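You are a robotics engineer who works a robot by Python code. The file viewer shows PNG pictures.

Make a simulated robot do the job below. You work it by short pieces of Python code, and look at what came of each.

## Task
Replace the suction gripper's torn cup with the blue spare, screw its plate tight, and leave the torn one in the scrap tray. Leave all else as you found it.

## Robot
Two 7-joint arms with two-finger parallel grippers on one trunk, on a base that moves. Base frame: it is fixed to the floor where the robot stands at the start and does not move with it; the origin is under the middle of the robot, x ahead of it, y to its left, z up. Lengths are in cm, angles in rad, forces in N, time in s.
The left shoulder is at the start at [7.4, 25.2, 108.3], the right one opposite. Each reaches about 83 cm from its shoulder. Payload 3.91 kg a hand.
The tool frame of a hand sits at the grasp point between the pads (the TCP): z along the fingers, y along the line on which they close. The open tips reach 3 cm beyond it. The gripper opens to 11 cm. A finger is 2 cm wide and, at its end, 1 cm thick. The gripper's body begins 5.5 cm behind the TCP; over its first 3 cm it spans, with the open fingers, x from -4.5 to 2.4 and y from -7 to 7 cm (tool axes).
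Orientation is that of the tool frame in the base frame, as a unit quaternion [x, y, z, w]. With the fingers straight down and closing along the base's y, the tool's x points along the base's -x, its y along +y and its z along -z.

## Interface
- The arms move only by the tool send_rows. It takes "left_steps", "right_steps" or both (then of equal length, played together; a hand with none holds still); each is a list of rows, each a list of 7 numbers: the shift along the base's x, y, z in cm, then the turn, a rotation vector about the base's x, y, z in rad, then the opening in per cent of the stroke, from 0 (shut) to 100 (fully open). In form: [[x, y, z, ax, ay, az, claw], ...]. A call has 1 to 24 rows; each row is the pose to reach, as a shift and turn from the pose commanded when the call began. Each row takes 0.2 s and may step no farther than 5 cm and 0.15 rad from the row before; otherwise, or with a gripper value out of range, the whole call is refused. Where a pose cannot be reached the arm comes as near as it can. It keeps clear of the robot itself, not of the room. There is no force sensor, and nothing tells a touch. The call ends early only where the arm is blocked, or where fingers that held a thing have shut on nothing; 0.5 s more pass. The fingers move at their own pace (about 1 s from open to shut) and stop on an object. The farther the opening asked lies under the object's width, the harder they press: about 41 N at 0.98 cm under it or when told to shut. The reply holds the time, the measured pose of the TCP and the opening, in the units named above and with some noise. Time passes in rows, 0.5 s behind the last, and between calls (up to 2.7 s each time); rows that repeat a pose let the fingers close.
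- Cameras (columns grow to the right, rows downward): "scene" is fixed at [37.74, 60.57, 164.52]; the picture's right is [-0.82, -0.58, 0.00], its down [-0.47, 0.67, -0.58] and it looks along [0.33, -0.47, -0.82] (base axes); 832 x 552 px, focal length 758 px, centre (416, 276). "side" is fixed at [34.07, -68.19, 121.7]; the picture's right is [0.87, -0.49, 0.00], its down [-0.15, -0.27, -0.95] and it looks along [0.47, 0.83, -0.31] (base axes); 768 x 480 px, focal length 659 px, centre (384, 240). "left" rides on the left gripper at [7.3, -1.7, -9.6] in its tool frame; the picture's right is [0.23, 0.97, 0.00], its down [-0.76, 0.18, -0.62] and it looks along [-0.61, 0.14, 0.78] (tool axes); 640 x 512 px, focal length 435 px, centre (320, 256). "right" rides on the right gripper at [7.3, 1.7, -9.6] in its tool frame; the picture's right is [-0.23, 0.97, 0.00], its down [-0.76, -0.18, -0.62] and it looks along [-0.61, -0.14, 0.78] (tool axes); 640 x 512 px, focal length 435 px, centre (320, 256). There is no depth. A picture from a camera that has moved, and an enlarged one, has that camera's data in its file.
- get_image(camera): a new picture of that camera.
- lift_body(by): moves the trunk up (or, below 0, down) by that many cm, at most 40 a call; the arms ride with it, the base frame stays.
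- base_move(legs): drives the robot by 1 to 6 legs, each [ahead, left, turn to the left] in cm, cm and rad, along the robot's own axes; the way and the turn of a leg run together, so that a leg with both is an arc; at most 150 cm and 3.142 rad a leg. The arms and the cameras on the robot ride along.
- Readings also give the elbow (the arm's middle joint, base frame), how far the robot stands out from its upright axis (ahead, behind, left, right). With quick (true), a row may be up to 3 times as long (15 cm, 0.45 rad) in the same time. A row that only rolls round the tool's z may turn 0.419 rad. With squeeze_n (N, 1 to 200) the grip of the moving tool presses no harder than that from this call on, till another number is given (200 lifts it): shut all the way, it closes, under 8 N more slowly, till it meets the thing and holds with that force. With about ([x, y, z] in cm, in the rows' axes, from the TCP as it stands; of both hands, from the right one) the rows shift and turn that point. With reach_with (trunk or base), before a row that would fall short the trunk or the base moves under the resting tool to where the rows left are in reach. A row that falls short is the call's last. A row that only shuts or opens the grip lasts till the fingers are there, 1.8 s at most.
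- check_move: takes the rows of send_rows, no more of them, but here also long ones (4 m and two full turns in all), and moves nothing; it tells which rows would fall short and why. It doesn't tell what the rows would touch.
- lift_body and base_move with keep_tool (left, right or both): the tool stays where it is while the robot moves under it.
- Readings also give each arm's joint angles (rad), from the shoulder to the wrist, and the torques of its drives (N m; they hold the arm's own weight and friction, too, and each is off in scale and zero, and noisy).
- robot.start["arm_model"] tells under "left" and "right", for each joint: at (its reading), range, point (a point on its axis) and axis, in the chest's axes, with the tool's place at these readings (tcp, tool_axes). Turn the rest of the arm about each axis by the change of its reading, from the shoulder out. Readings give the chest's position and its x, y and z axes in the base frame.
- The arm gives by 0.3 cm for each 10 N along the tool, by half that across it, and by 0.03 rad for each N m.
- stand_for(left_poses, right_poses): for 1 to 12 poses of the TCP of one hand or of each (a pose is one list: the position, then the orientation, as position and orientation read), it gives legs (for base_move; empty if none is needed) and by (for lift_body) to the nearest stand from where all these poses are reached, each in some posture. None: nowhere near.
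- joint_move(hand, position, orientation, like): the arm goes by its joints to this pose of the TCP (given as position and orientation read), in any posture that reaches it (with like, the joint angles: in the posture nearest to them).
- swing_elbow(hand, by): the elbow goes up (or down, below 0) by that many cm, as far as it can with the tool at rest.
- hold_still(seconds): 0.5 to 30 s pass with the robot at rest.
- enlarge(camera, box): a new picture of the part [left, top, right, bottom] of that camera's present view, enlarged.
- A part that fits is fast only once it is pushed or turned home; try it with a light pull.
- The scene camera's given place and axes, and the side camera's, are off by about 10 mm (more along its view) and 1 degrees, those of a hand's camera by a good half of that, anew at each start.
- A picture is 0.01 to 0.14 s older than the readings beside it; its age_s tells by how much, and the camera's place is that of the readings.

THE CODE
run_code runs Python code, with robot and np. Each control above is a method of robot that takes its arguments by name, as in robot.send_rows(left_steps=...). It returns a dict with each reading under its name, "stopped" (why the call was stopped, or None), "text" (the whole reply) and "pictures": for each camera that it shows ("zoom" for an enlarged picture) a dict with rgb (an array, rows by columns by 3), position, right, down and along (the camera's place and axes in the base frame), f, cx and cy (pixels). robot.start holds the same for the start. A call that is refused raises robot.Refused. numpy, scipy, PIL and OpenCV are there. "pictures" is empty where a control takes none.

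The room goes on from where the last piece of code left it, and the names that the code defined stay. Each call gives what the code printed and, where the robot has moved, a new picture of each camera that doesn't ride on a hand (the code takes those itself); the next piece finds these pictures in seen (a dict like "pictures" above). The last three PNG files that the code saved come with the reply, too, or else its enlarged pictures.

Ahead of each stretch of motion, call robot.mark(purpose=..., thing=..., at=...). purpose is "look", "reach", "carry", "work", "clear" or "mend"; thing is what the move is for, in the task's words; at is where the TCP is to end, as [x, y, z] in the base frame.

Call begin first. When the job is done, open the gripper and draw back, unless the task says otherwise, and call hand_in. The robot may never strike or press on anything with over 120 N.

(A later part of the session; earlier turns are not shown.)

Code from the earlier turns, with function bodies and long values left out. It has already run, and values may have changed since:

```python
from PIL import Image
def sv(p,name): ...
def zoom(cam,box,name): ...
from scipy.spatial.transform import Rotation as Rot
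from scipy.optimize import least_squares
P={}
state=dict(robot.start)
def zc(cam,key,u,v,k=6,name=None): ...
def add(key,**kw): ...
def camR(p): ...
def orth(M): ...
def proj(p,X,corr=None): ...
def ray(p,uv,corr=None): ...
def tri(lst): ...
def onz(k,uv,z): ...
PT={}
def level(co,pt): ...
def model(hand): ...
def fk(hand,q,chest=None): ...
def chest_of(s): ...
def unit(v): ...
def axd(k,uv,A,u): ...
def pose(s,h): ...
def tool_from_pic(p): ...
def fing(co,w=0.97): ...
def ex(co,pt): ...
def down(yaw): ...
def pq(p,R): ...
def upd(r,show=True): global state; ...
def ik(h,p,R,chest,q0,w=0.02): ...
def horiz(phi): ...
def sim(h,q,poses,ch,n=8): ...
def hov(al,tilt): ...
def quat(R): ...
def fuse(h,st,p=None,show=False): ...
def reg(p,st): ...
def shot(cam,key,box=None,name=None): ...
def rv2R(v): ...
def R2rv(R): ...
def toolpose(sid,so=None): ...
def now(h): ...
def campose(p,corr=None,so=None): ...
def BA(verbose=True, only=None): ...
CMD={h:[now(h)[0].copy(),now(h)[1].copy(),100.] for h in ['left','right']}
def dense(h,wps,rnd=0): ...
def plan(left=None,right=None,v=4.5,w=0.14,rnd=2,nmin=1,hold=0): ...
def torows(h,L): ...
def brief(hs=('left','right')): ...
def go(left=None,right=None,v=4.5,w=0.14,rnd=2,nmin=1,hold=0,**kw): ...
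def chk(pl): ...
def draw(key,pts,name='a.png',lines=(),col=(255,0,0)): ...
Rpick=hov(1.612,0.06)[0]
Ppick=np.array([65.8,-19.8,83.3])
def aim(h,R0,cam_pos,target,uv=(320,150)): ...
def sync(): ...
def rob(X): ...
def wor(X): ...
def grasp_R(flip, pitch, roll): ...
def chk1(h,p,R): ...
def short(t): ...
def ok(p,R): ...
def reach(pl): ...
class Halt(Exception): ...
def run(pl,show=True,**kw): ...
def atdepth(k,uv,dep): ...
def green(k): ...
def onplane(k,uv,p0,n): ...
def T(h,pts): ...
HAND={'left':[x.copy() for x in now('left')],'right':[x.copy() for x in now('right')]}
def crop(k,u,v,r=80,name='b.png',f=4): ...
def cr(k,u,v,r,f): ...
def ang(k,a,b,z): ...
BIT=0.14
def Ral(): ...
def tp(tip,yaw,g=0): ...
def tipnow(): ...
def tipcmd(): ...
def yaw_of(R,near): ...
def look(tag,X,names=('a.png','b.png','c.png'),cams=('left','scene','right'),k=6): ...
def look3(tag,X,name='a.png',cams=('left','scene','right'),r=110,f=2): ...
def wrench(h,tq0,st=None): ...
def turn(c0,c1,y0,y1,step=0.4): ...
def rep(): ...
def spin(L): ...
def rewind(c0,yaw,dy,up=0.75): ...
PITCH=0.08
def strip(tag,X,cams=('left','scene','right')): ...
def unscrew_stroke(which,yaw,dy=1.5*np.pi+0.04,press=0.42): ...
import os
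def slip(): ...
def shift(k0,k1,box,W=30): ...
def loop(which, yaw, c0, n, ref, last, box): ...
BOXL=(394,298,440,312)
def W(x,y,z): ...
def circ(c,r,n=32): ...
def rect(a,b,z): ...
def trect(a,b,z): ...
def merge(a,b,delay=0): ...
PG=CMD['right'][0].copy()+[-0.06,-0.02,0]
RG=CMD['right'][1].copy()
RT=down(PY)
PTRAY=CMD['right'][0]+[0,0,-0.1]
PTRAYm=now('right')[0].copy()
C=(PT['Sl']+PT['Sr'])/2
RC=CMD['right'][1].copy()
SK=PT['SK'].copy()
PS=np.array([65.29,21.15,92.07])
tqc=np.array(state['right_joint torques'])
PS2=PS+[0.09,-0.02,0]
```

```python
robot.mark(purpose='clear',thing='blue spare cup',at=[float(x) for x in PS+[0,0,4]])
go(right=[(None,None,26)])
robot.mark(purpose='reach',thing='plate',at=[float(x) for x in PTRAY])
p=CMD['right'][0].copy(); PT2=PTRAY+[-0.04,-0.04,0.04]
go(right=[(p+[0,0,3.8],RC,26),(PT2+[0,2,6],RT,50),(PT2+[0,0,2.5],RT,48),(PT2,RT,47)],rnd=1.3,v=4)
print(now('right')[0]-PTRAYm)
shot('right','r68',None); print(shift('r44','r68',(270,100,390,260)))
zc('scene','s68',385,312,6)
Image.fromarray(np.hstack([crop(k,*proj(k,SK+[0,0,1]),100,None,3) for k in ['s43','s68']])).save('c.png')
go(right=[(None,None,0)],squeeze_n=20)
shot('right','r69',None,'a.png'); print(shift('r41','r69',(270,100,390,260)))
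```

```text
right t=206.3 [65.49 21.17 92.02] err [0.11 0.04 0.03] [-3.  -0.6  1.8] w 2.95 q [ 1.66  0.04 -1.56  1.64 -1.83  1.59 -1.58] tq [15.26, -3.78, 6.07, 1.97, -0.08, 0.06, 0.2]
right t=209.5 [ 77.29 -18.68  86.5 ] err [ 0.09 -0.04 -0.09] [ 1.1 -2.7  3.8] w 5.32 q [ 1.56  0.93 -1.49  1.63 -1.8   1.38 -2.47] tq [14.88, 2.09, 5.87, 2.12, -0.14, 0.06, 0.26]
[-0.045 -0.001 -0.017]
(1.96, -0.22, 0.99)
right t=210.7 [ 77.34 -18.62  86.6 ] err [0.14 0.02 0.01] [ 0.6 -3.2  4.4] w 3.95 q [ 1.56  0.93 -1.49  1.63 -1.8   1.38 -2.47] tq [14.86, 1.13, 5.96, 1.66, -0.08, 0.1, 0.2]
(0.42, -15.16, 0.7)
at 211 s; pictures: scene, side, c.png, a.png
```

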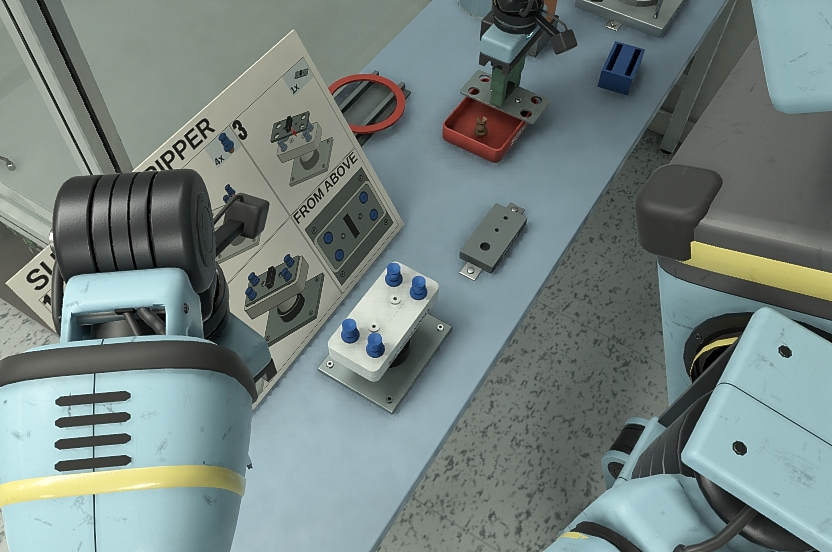

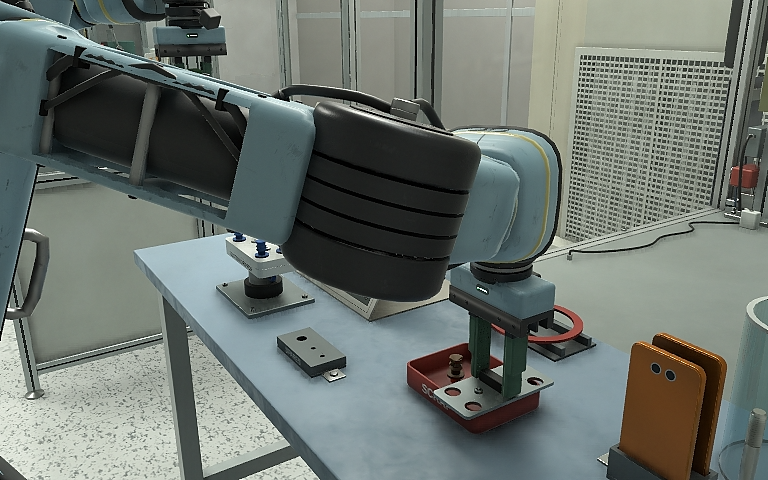

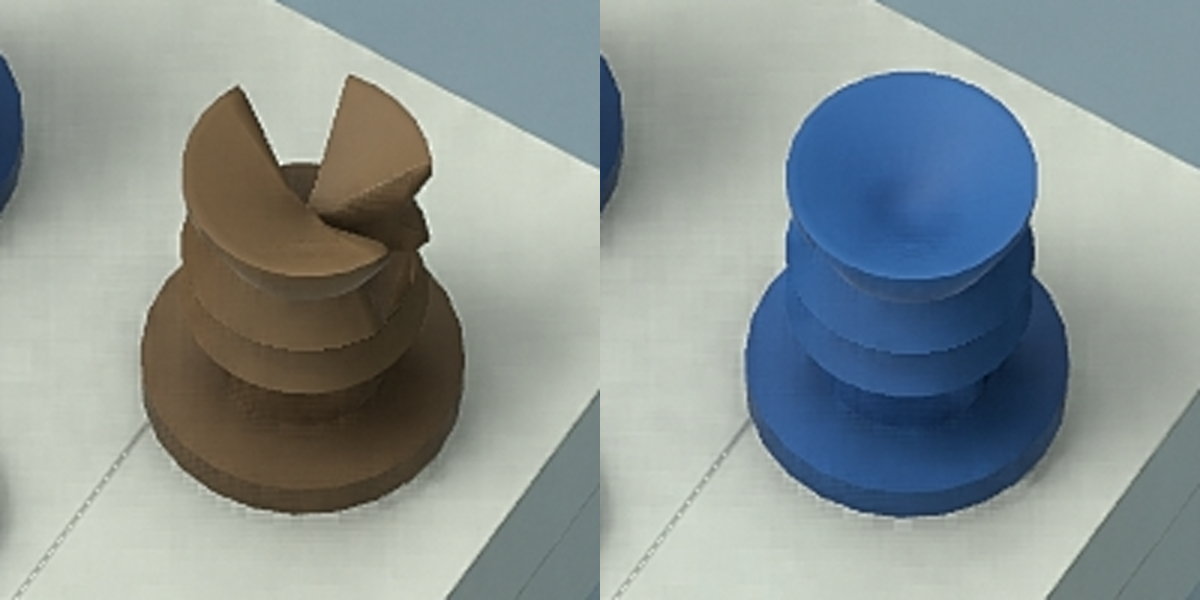

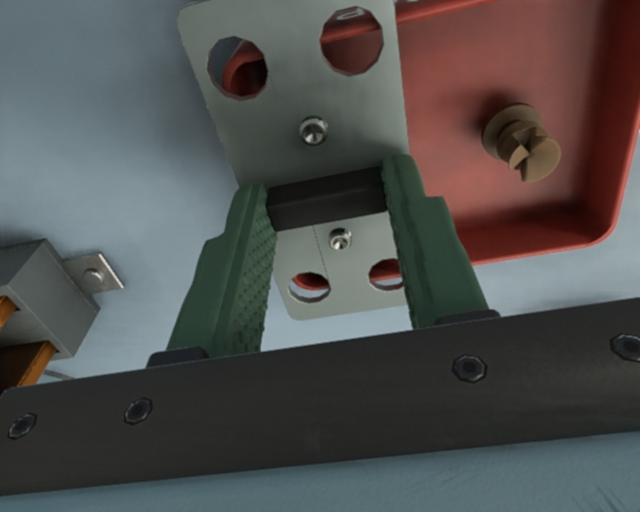

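```python
robot.mark(purpose='carry',thing='plate',at=[float(x) for x in PG])
print(PG)
go(right=[(PT2+[0,0,4],RT),(PG+[0,-6,5.2],rv2R(R2rv(RG@RT.T)*0.88)@RT),(PG+[0,0,4.6],RG),(PG+[0,0,2.5],RG)],v=3.3,w=0.12,rnd=1.2)
print(now('right')[0]-C)
shot('right','r70',None,'a.png');zc('right','r70_a',298,80,3,'b.png');zc('side','d70',263,235,6,'c.png');
```

```text
[66.734 25.694 92.429]
right t=214.9 [66.63 25.69 94.96] err [-0.1  -0.01  0.03] [ 2.4  1.2 -1.4] w 3.95 q [ 1.64 -0.11 -1.44  1.47 -1.87  1.7  -0.08] tq [15.66, -4.79, 6.1, 2.24, -0.14, 0.18, 0.24]
[-0.201 -0.032  5.499]
at 215 s; pictures: scene, side, a.png, b.png, c.png
```

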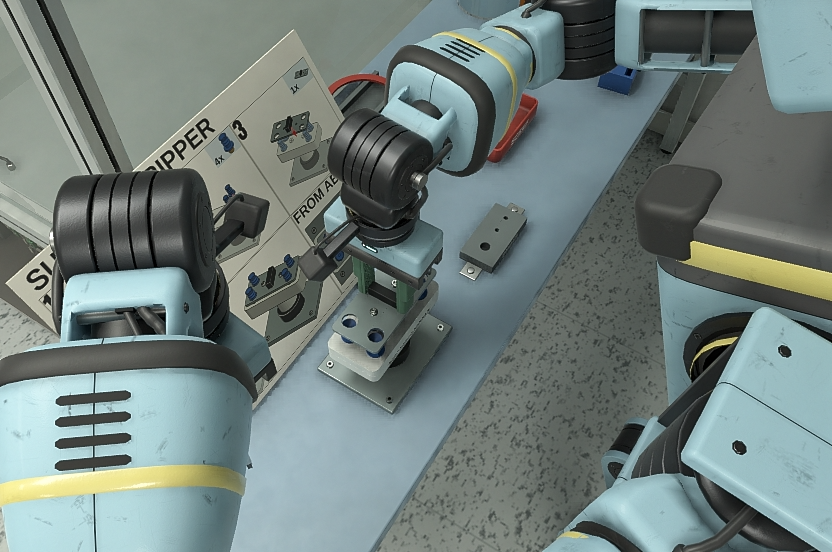

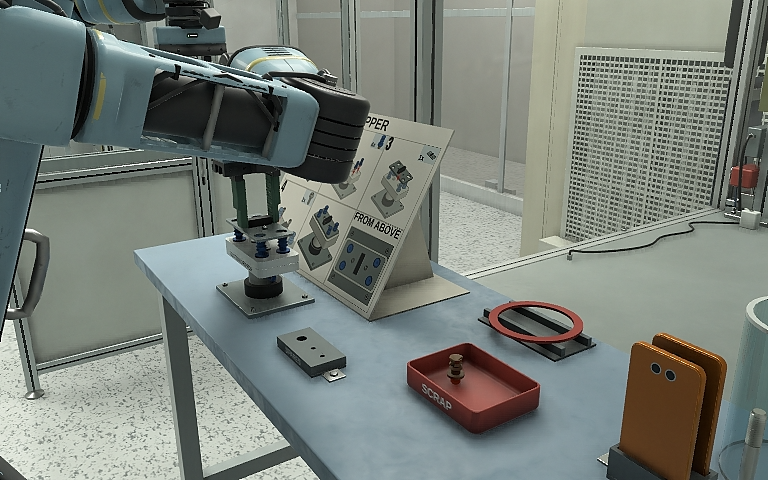

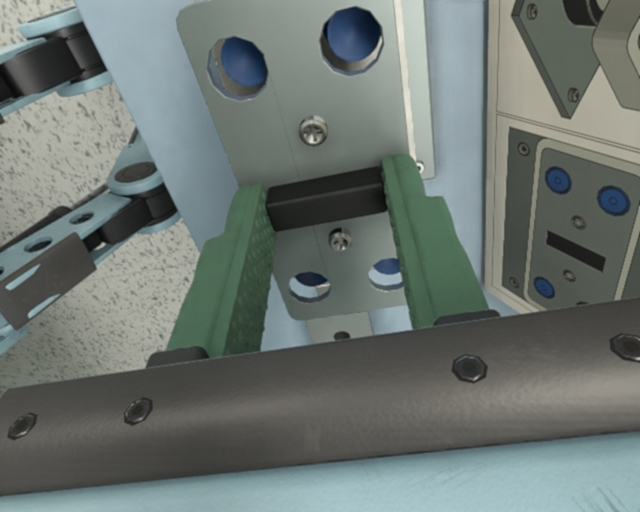

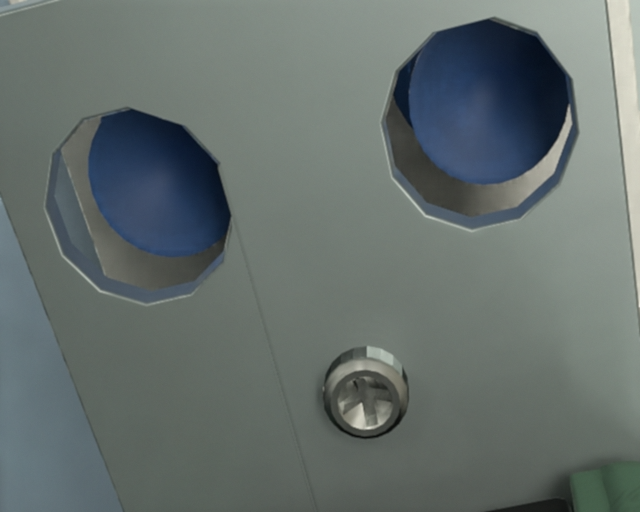

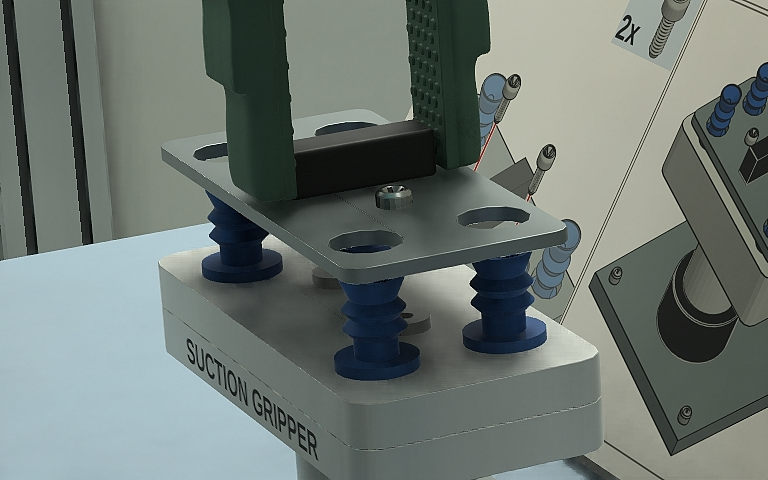

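```python
def disp(pairs,W=120,verbose=True):
    # pairs: (ref key, new key, X, half size) -> 3D shift of the rigid thing
    rows=[];b=[]
    for k0,k1,X,(hx,hy) in pairs:
        uv=proj(k0,X); box=(int(uv[0]-hx),int(uv[1]-hy),int(uv[0]+hx),int(uv[1]+hy)); s=shift(k0,k1,box,W)
        if verbose: print(k1,s,end='; ')
        rows.append((k1,X,uv+s[:2]))
    f=lambda d: np.concatenate([proj(k,X+d)-uv for k,X,uv in rows])
    s=least_squares(f,np.zeros(3)); 
    if verbose: print('res',s.fun.round(1))
    return s.x
C=(PT['BOl']+PT['BOr'])/2
def plate_off(tag):
    zc('side','d'+tag,263,235,5); zc('scene','s'+tag,385,300,5)
    return disp([('d39','d'+tag,W(0,-0.6,90.0),(62,16)),('s39','s'+tag,W(1.0,0.3,90.1),(45,25))])
d0=disp([('d38','d39',W(-2.8,-6,88.95),(25,7)),('d38','d39',W(2.8,-6,88.95),(14,7)),('s38','s39',W(2.8,6,89),(14,14)),('s38','s39',W(0.3,0.3,90),(30,22))],10); print('r39 offset',d0)
print(plate_off('71')+d0)
print(shift('r41','r70',(200,25,280,110)),shift('r41','r70',(290,105,340,155)),shift('r41','r70',(320,220,360,260)))
sv(P['s71'],'a.png')
```

```text
d39 (2.04, -0.03, 0.82); d39 (0.83, -0.17, 0.91); s39 (-1.24, -0.17, 0.84); s39 (-4.05, -1.97, 0.98); res [-0.2 -0.3  0.9 -0.1 -1.2 -0.7  1.6  1.2]
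r39 offset [ 0.06   0.012 -0.006]
d71 (-11.15, -79.39, 0.92); s71 (4.86, -61.81, 0.91); res [ 0.5 -0.3  0.3  0.3]
[-0.132 -0.067  2.598]
(-0.39, -0.78, 0.85) (-0.17, -0.52, 0.92) (0.09, -0.27, 0.96)
at 215 s; pictures: a.png
```

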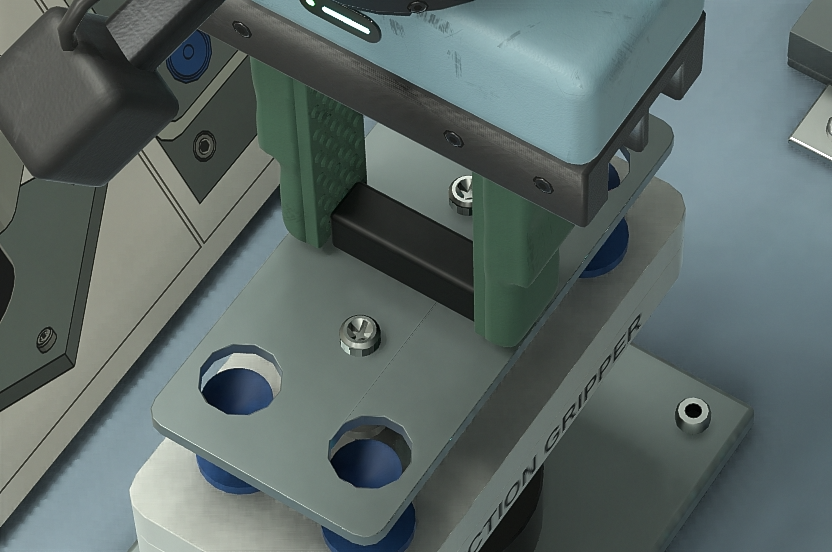

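```python
tqp=np.array(state['right_joint torques'])
RG2=Rot.from_euler('z',0.002).as_matrix()@RG
go(right=[(CMD['right'][0]+[0.13,0.06,-0.3],RG2)],v=0.5)
d=plate_off('72')+d0; print(d)
if np.abs(d[:2]).max()<0.07:
    go(right=[(CMD['right'][0]+[-d[0]*0.7,-d[1]*0.7,0.9-d[2]],RG2)],v=0.4)
    d=plate_off('73')+d0; print(d,wrench('right',tqp))
shot('right','r73',None,'a.png'); zc('side','tmp',263,235,6,'b.png');
```

```text
right t=215.8 [66.81 25.76 94.67] err [-0.05  0.01  0.04] [ 1.   1.9 -3.9] w 3.95 q [ 1.63 -0.11 -1.44  1.45 -1.87  1.69 -0.09] tq [15.39, -4.72, 5.76, 2.54, -0.13, -0.03, 0.15]
d72 (-5.99, -69.97, 0.94); s72 (-3.8, -53.08, 0.93); res [ 0.3 -0.2  0.1  0.2]
[0.041 0.046 2.238]
right t=217.2 [66.87 25.75 93.29] err [ 0.03  0.03 -0.  ] [ 1.   0.8 -3.6] w 3.95 q [ 1.62 -0.11 -1.46  1.44 -1.89  1.67 -0.09] tq [15.23, -5.36, 5.82, 2.53, -0.15, -0.02, 0.2]
d73 (-1.22, -29.14, 0.94); s73 (-1.54, -23.32, 0.96); res [-0.  0. -0. -0.]
[ 0.077 -0.004  0.933] (-0.6, -0.04)
at 217 s; pictures: scene, side, a.png, b.png
```

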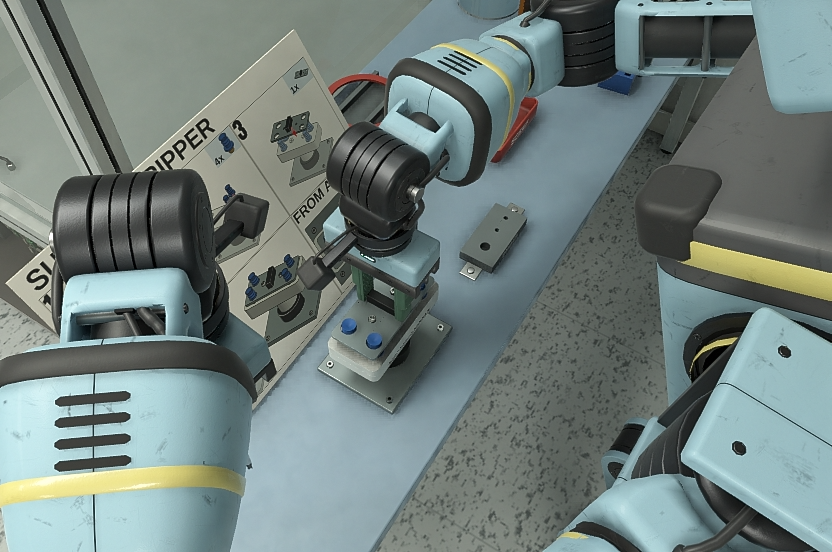

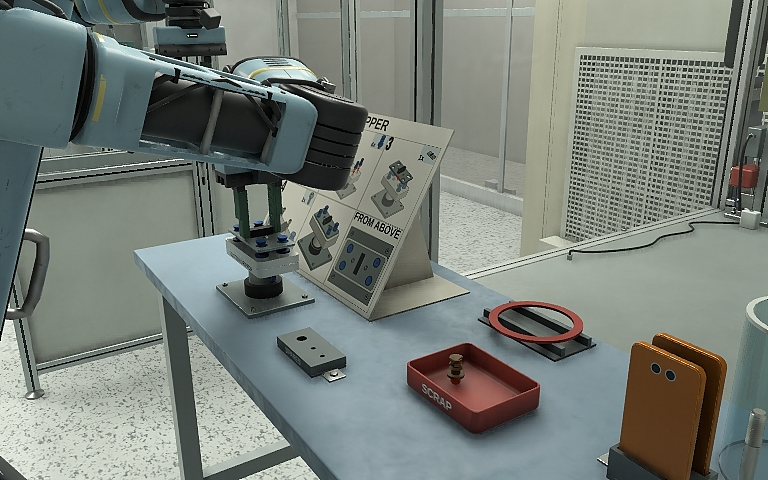

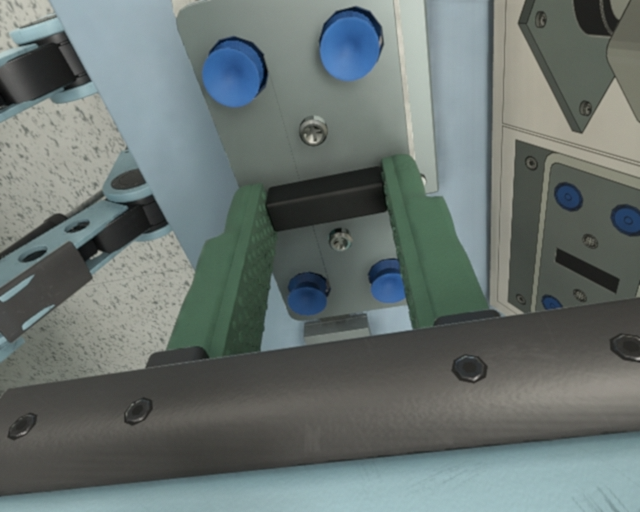

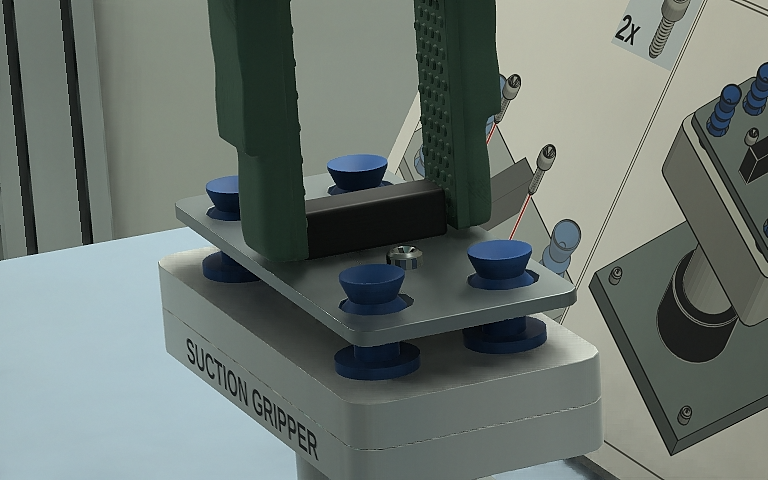

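```python
zc('right','r73_l',313,135,6);zc('right','r73_r',340,243,6)
go(right=[(CMD['right'][0]+[-0.08,0,0.45-d[2]],RG2)],v=0.4)
d=plate_off('74')+d0; print(d,wrench('right',tqp)); zc('right','r74_l',313,135,6);zc('right','r74_r',340,243,6)
print(shift('r73_l','r74_l',(240,160,400,320),80),shift('r73_r','r74_r',(250,180,390,310),80))
go(right=[(CMD['right'][0]+[-0.7*d[0],-0.7*d[1],-0.03-d[2]],RG2)],v=0.3)
d=plate_off('75')+d0; print(d,wrench('right',tqp)); zc('right','r75_l',313,135,6);zc('right','r75_r',340,243,6)
shot('right','r75',None,'a.png')
print(shift('r39','r75',(292,118,330,158)),shift('r39','r75',(322,228,354,262)))
Image.fromarray(np.vstack([np.hstack([crop(k+s,320,256,150,None,1) for k in ['r73','r74','r75']]+[crop('r39',u,v,25,None,6)]) for s,u,v in [('_l',313,135),('_r',340,243)]])).save('b.png'); sv(P['s75'],'c.png')
```

```text
right t=218.3 [66.76 25.73 92.63] err [ 0.01  0.01 -0.18] [ 1.6  1.5 -4.7] w 3.97 q [ 1.61 -0.11 -1.47  1.44 -1.9   1.66 -0.09] tq [15.99, -4.95, 6.39, 2.8, -0.06, 0.1, 0.19]
d74 (-3.91, -12.92, 0.94); s74 (1.54, -5.86, 0.97); res [-0.4  0.3 -0.2 -0.3]
[-0.033  0.064  0.403] (1.1, -0.05)
(-4.13, 16.5, 0.97) (-3.6, 11.93, 0.97)
right t=219.1 [66.83 25.64 92.49] err [ 0.05 -0.04  0.12] [ 0.9  1.6 -3.9] w 3.92 q [ 1.6  -0.11 -1.47  1.44 -1.9   1.66 -0.1 ] tq [14.96, -5.62, 5.29, 2.59, -0.09, 0.02, 0.26]
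d75 (-0.91, -0.01, 0.98); s75 (3.62, -0.87, 0.98); res [-0.2  0.1 -0.1 -0.2]
[ 0.004 -0.045  0.015] (-1.5, 0.02)
(0.45, -3.94, 0.89) (2.1, -1.43, 0.81)
at 219 s; pictures: scene, side, a.png, b.png, c.png
```

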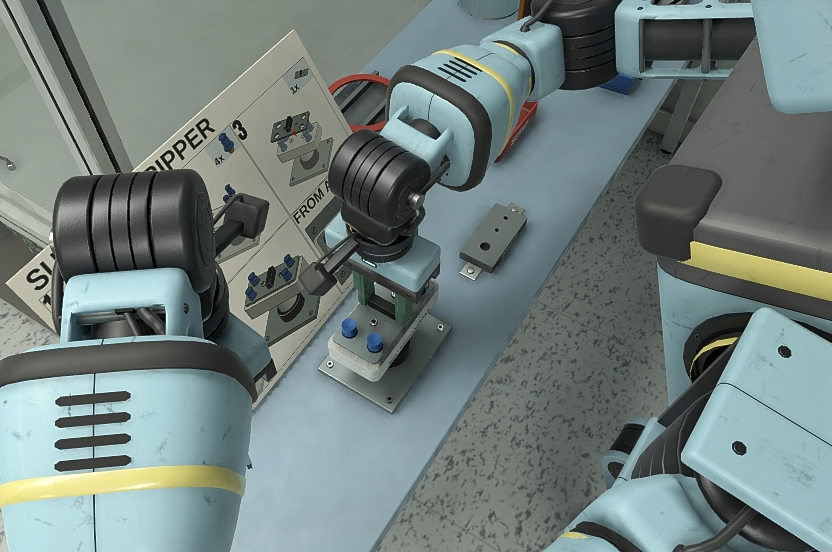

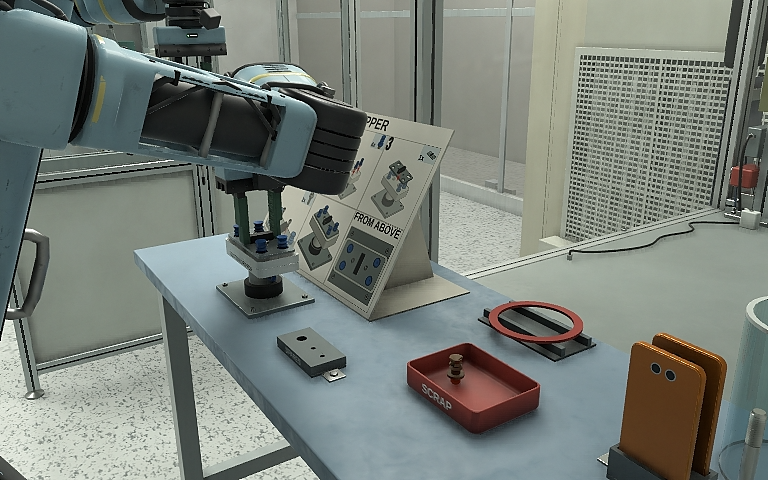

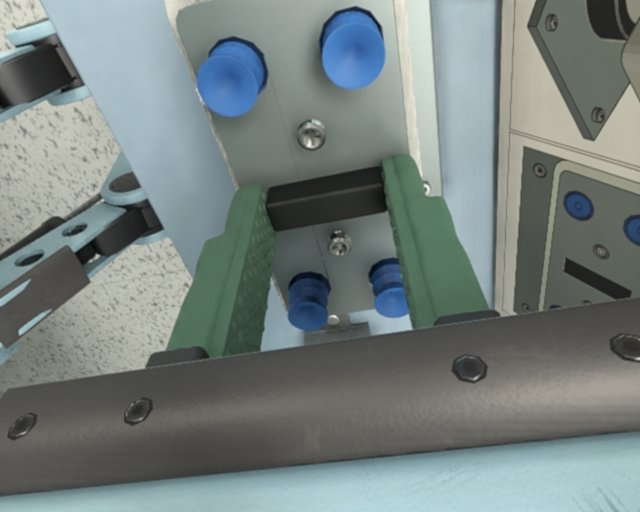

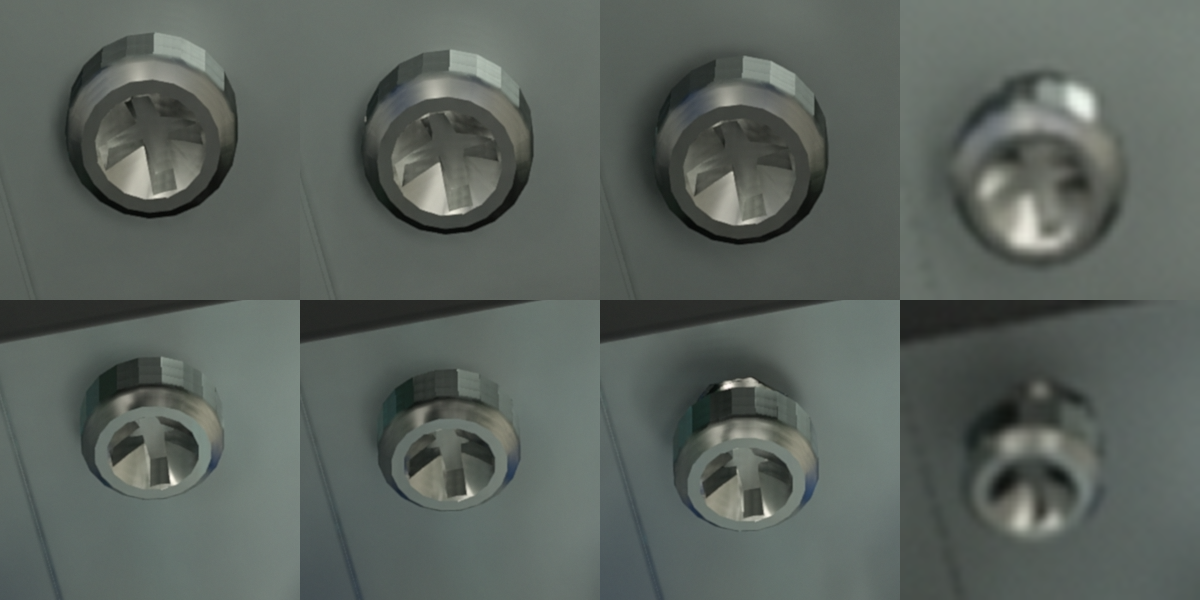

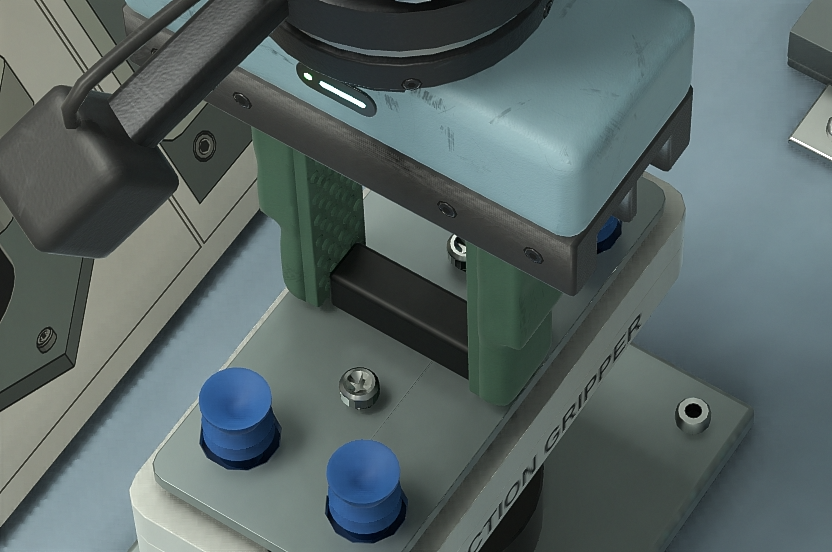

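```python
robot.mark(purpose='clear',thing='plate',at=[float(x) for x in CMD['right'][0]+[0,0,5]])
run({'right':[(CMD['right'][0]+[0,0.03,0.05],RG2,0),(CMD['right'][0]+[0,0.03,0.05],RG2,50)]})
zc('right','r76_l',313,135,6);zc('right','r76_r',340,243,6)
Image.fromarray(np.hstack([crop(k,312,266,110,None,3) for k in ['r76_l','r76_r']])).save('a.png')
tlh,Rlh=HAND['left']; dr=Rlh[:,2]; zr=-Rlh[:,1]; Rrh=np.array([dr,np.cross(zr,dr),zr]).T; Prh=tlh+0.9*dr-1.6*zr
print(Prh,Prh-10*zr)
sim('right',np.array(state['right_joint angles']),[(Prh-10*zr,Rrh),(Prh,Rrh),(Ppick+[0,-4.3,3],Rpick)],chest_of(state));
```

```text
right t=219.8 [66.8  25.67 92.47] err [ 0.02 -0.04  0.05] [-0.5 -0.5 -3.9] w 5.54 q [ 1.6  -0.11 -1.48  1.44 -1.9   1.66 -0.1 ] tq [15.05, -4.29, 5.88, 3.1, -0.08, 0.03, 0.23]
[ 66.813   1.736 103.493] [ 73.4    -3.158 109.208]
right [ 73.4    -3.158 109.208] 2.38 [ 2.07  0.64 -1.83  1.32 -0.48  1.71  1.32] 0.0 [ 60. -29. 123.]
right [ 66.813   1.736 103.493] 0.0 [ 1.88  0.7  -1.68  1.64 -0.64  1.48  1.48] 0.0 [ 59. -31. 118.]
right [ 65.8 -24.1  86.3] 2.35 [ 1.52  1.27 -1.58  2.04 -1.9   1.33 -0.77] 0.0 [ 44. -43. 115.]
at 220 s; pictures: scene, side, a.png
```

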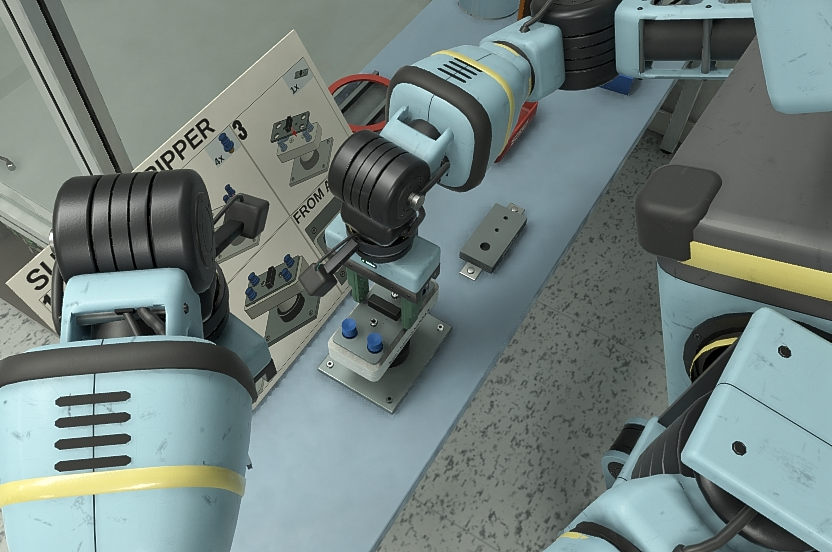

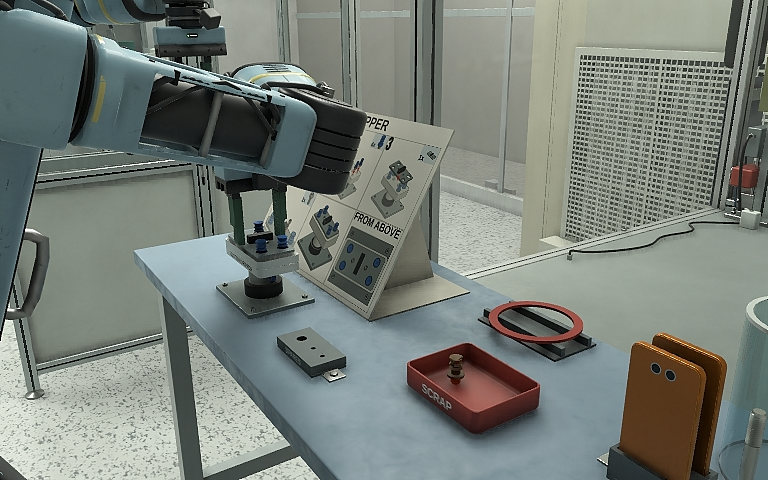

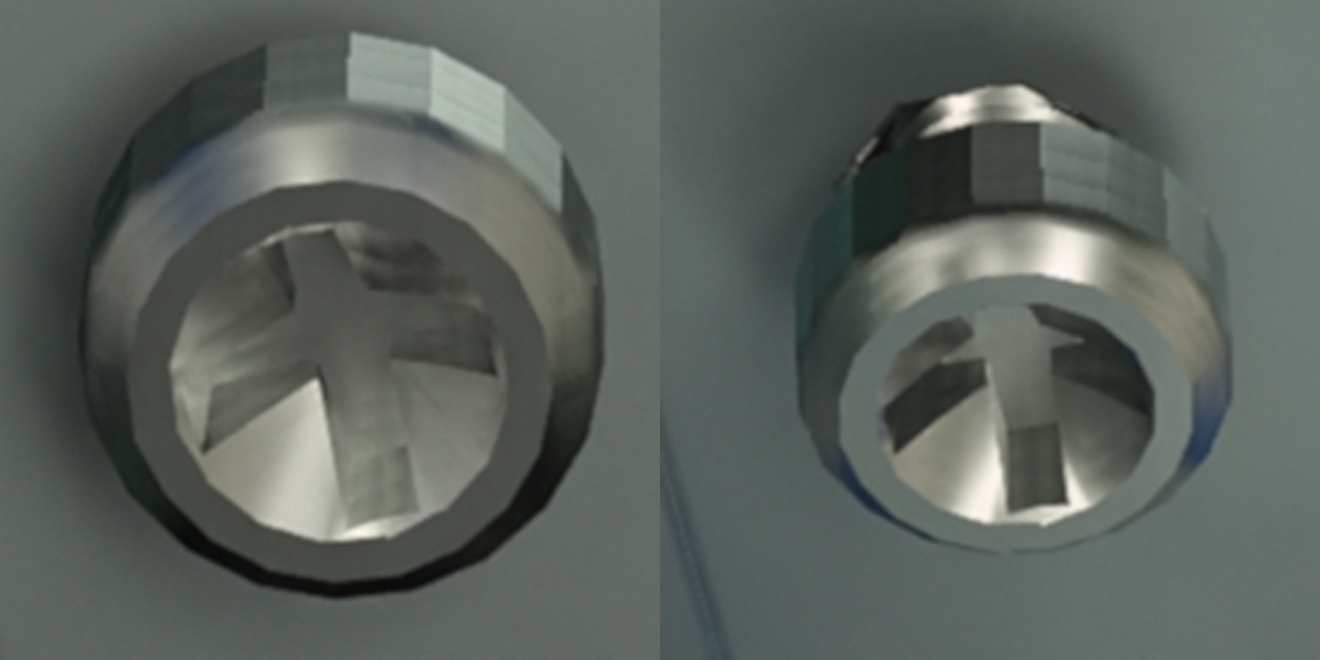

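```python
c=cr('x',312,266,110,3)
AL={'l':ang('r76_l',c(203,452),c(497,374),89.7),'r':ang('r76_r',c(233,452),c(493,416),89.7)}; print(AL)
print(onz('r76_l',c(340,361),89.75)-PT['Sl'],onz('r76_r',c(355,398),89.75)-PT['Sr'])
print(slip())
Lt=np.array([-0.25,0.07,17.07]); print(PT['L_tip'])
# the screws' places in the left arm's own readings, from the seated strokes
SF={'l':np.array([66.687,27.896,89.532])+[-0.055,0.01,0.0],'r':np.array([66.91,23.53,89.54])+[-0.02,0.04,0.0]}
yaw=AL['l']-BIT+np.pi/2; print(yaw)
p=CMD['right'][0].copy()
a=plan(right=[(p+[0,0,4],RG2,50),(Prh-10*zr,Rrh,50)],rnd=1.5)
b=plan(left=[tp(SF['l']+[-0.03,0.04,3.2],yaw),tp(SF['l']+[-0.03,0.04,0.75],yaw)],v=3,rnd=1)
pl_=merge(a,b,len(a['right'])-len(b['left'])+1); chk(pl_)
robot.mark(purpose='reach',thing='plate screw',at=[float(x) for x in tp(SF['l'],yaw)[0]])
run(pl_); S=SF['l']; rep(); look3('77',PT['Sl']+[0,0,0.3],cams=('left','scene','side'))
```

```text
{'l': np.float64(0.10612391386252196), 'r': np.float64(0.011399631147898326)}
[-0.036 -0.002  0.284] [-0.016 -0.01   0.277]
((-1.11, 1.62, 0.97), (-0.01, 1.14, 0.96))
[-0.261  0.066 17.139]
1.5369202406574185
21 every row is in reach
right t=224.4 [ 73.48  -3.21 109.3 ] err [ 0.08 -0.05  0.09] [-2.2 -1.6  1.9] w 5.54 q [ 1.91  0.65 -1.54  1.31 -0.64  1.8   1.44] tq [17.95, -1.89, 5.89, 0.36, 0.62, 0.28, 0.17]
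left t=224.4 [ 66.52  27.94 107.23] err [-0.08  0.05 -0.13] [0.5 0.5 0.3] w 2.9 q [ 2.    0.69 -1.46  2.08  1.71 -1.67  2.93] tq [18.12, 0.61, 9.13, -0.94, -0.04, 0.14, -0.03]
tip-S [-0.12  0.1   0.62] lag [-0.09  0.06 -0.13] F,T (-1.2, 0.0)
at 224 s; pictures: scene, side, a.png
```

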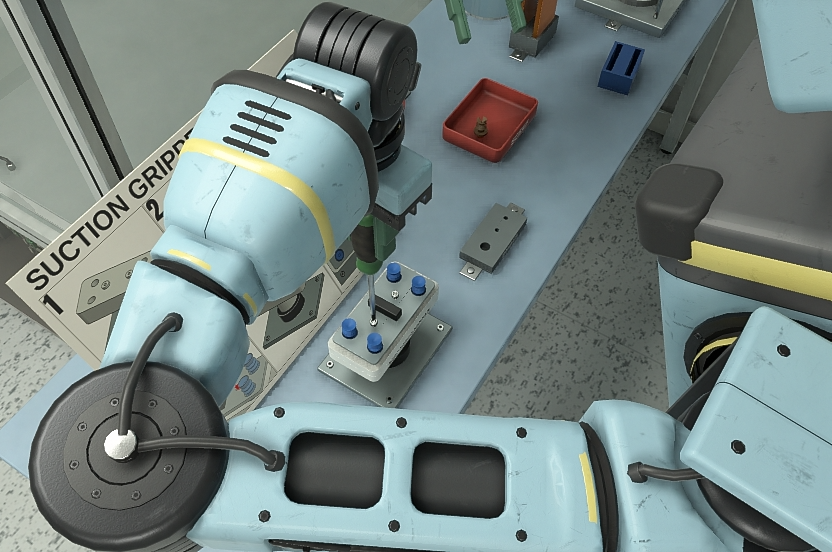

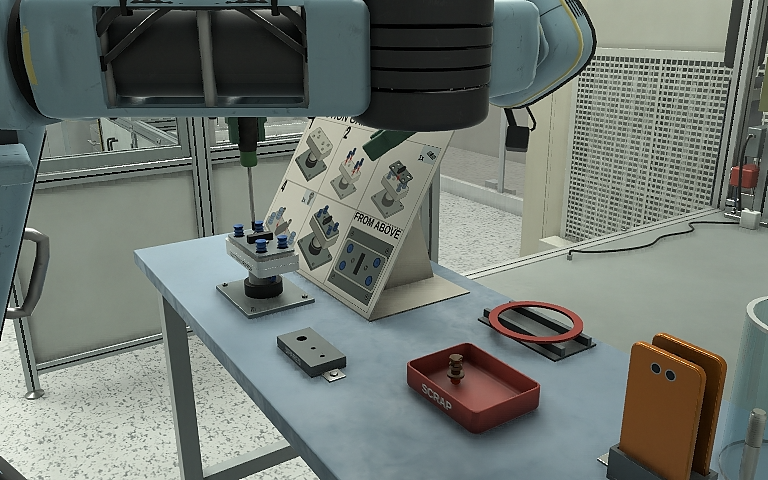

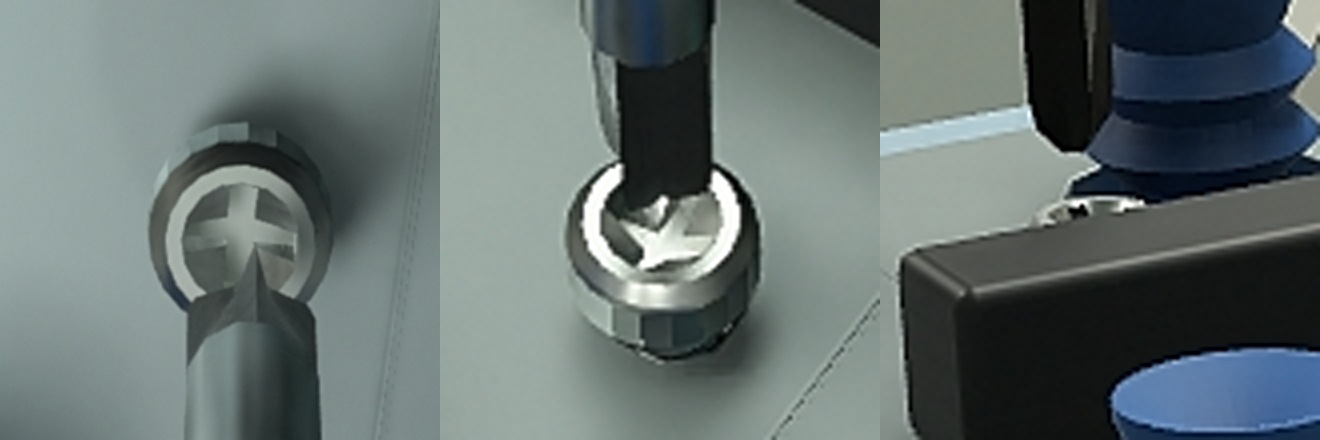

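```python
RISE={'l':0.28,'r':0.28}
def screw_stroke(which,yaw,dy,corr=None,press=0.45,step=0.4):
    S=SF[which]; c=tipcmd(); c[:2]+=(0.6*(S-tipnow())[:2] if corr is None else np.array(corr)); top=S[2]+RISE[which]
    a=np.array([c[0],c[1],top+0.1]); b=np.array([c[0],c[1],top-press]); e=b-[0,0,dy/2/np.pi*PITCH]
    spin([tp(a,yaw),tp((a+b)/2,yaw),tp(b,yaw),tp(b,yaw-0.1)]+turn(b,e,yaw-0.1,yaw-dy,step))
    return e,yaw-dy
def zsame(ref,key):
    p=P[ref]; f0=P[p['cam']+'0']; k=p['f']/f0['f']; H,W_=p['rgb'].shape[:2]
    x0=f0['cx']-p['cx']/k; y0=f0['cy']-p['cy']/k
    return shot(p['cam'],key,[x0,y0,x0+W_/k,y0+H/k])
def height(which):
    ref,box={'l':('s36',BOXL),'r':('s28',(394,295,440,309))}[which]
    zsame(ref,'sh'); s=shift(ref,'sh',box,20)
    X=PT['S'+which]; g=(proj(ref,X+[0,0,1])-proj(ref,X))[1]
    return round(s[1]/g,3),s
print(height('l'),height('r'))
robot.mark(purpose='work',thing='plate screw',at=[float(x) for x in tp(SF['l'],yaw)[0]])
c0,yaw=screw_stroke('l',yaw,4.75,[0.09,-0.08])
rep(); print(height('l')); look3('78',PT['Sl']+[0,0,0.3],cams=('left','scene','side'))
```

```text
(np.float64(0.3), (0.36, -8.34, 0.88)) (np.float64(0.303), (-0.43, -8.71, 0.78))
left t=228.0 [ 66.77  27.9  106.58] err [0.02 0.04 0.2 ] [-0.8  1.1 -0.4] w 2.9 q [ 1.88  0.66 -1.33  2.08  1.64 -1.77 -1.81] tq [15.86, 0.63, 7.49, -0.89, -0.26, 0.19, -0.1]
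tip-S [ 0.07 -0.01 -0.03] lag [0.01 0.03 0.2 ] F,T (-7.2, -0.07)
(np.float64(0.242), (0.09, -6.72, 0.9))
at 228 s; pictures: scene, side, a.png
```

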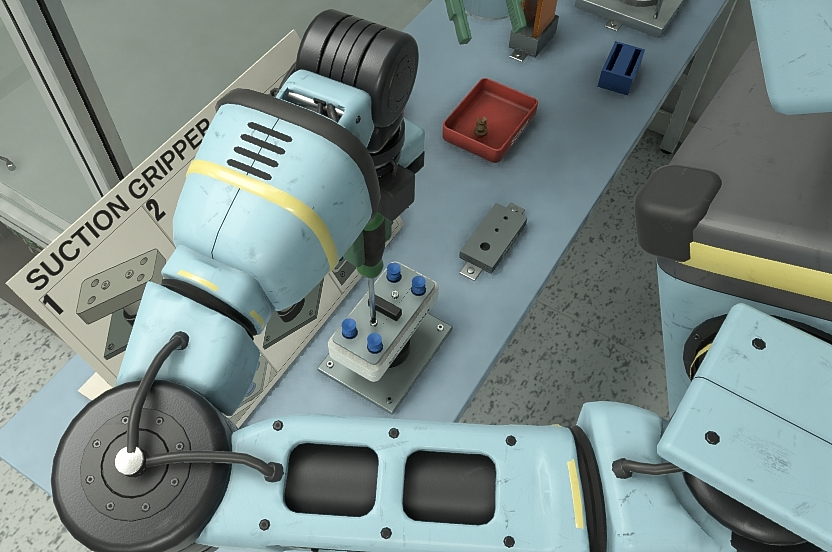

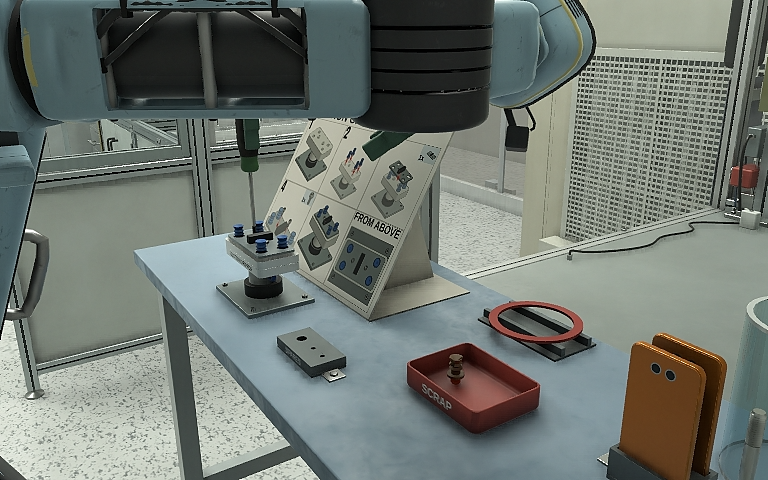

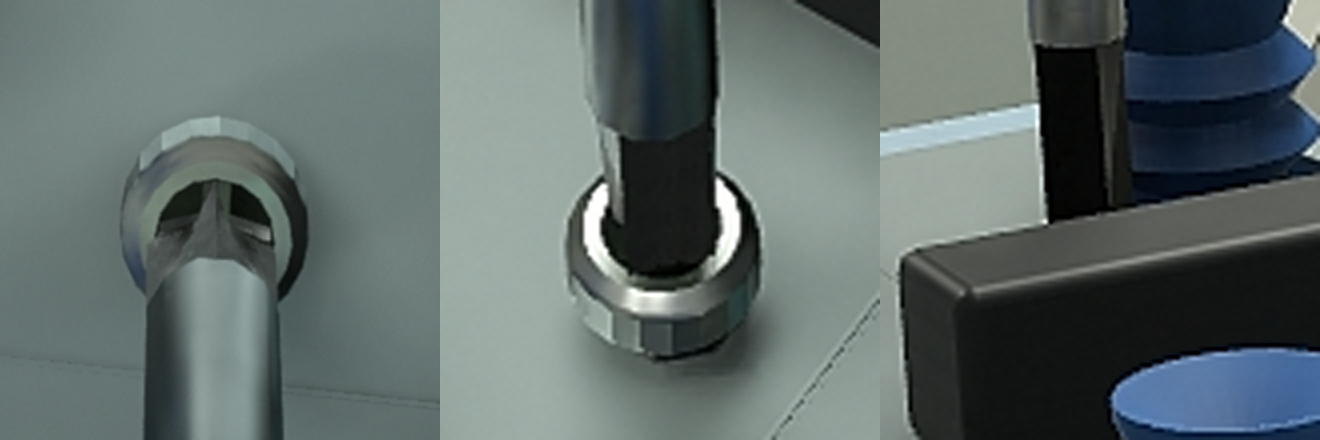

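```python
def run_in(which,c0,yaw,n):
    rows=[]
    for i in range(n):
        h0=height(which)[0]; RISE[which]=h0
        yaw=rewind(c0,yaw,1.5*np.pi+0.04,0.85)
        c0,yaw=screw_stroke(which,yaw,1.5*np.pi+0.04); rep()
        h,s=height(which); print('height',h,s,'slip',slip()); RISE[which]=h
        rows.append(strip('79',PT['S'+which]+[0,0,0.3],('left','scene','side')))
        if not(0.04<h0-h<0.08): print('ODD'); break
    os.remove('t.png'); Image.fromarray(np.vstack(rows)).resize((990,330*len(rows))).save('a.png')
    return c0,yaw
c0,yaw=run_in('l',c0,yaw,3)
```

```text
left t=231.4 [ 66.76  27.73 107.21] err [ 0.07 -0.09 -0.01] [-0.4  3.1 -3.8] w 2.9 q [ 2.03  0.68 -1.5   2.07  1.72 -1.64  2.92] tq [18.46, -0.75, 9.03, -1.27, 0.13, 0.0, -0.06]
left t=235.0 [ 66.64  27.95 106.5 ] err [-0.05  0.01  0.17] [-3.4 -4.8  4.7] w 2.9 q [ 1.9   0.67 -1.36  2.09  1.64 -1.75 -1.8 ] tq [15.28, 0.83, 6.5, -0.56, -0.17, 0.16, -0.11]
tip-S [ 0.04 -0.01 -0.1 ] lag [ 0.03 -0.05  0.17] F,T (-9.5, -0.08)
height 0.185 (0.28, -5.15, 0.9) slip ((-0.59, 1.88, 0.98), (-0.26, 1.43, 0.99))
left t=238.3 [ 66.69  27.88 107.1 ] err [ 0.05 -0.02 -0.09] [ 3.2  0.  -5.5] w 2.9 q [ 2.06  0.69 -1.52  2.08  1.73 -1.63  2.92] tq [17.73, 0.48, 8.78, -1.22, -0.12, 0.12, -0.07]
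left t=241.9 [ 66.72  27.87 106.45] err [ 0.06 -0.03  0.17] [-0.  -4.   1.3] w 2.9 q [ 1.92  0.67 -1.38  2.09  1.65 -1.74 -1.8 ] tq [15.77, 0.41, 7.36, -1.03, -0.18, 0.04, -0.07]
tip-S [ 0.11 -0.03 -0.16] lag [ 0.13 -0.03  0.17] F,T (-7.4, -0.04)
height 0.129 (0.11, -3.59, 0.92) slip ((-0.61, 1.98, 0.98), (-0.08, 1.63, 0.99))
left t=245.3 [ 66.69  27.82 107.03] err [ 0.08 -0.03 -0.1 ] [-2.4  0.2 -3.7] w 2.89 q [ 2.1   0.69 -1.57  2.08  1.74 -1.59  2.92] tq [18.86, -0.38, 9.28, -1.79, 0.13, -0.03, -0.01]
left t=248.9 [ 66.72  27.86 106.46] err [ 0.1  -0.08  0.24] [-2.6 -2.9  3.1] w 2.89 q [ 1.93  0.68 -1.4   2.09  1.65 -1.72 -1.8 ] tq [15.34, 0.36, 7.21, -1.11, 0.31, 0.09, -0.08]
tip-S [ 0.09 -0.08 -0.14] lag [ 0.15 -0.13  0.24] F,T (-8.3, -0.05)
height 0.068 (0.24, -1.88, 0.95) slip ((-0.61, 2.19, 0.98), (-0.12, 1.77, 0.99))
at 249 s; pictures: scene, side, a.png
```

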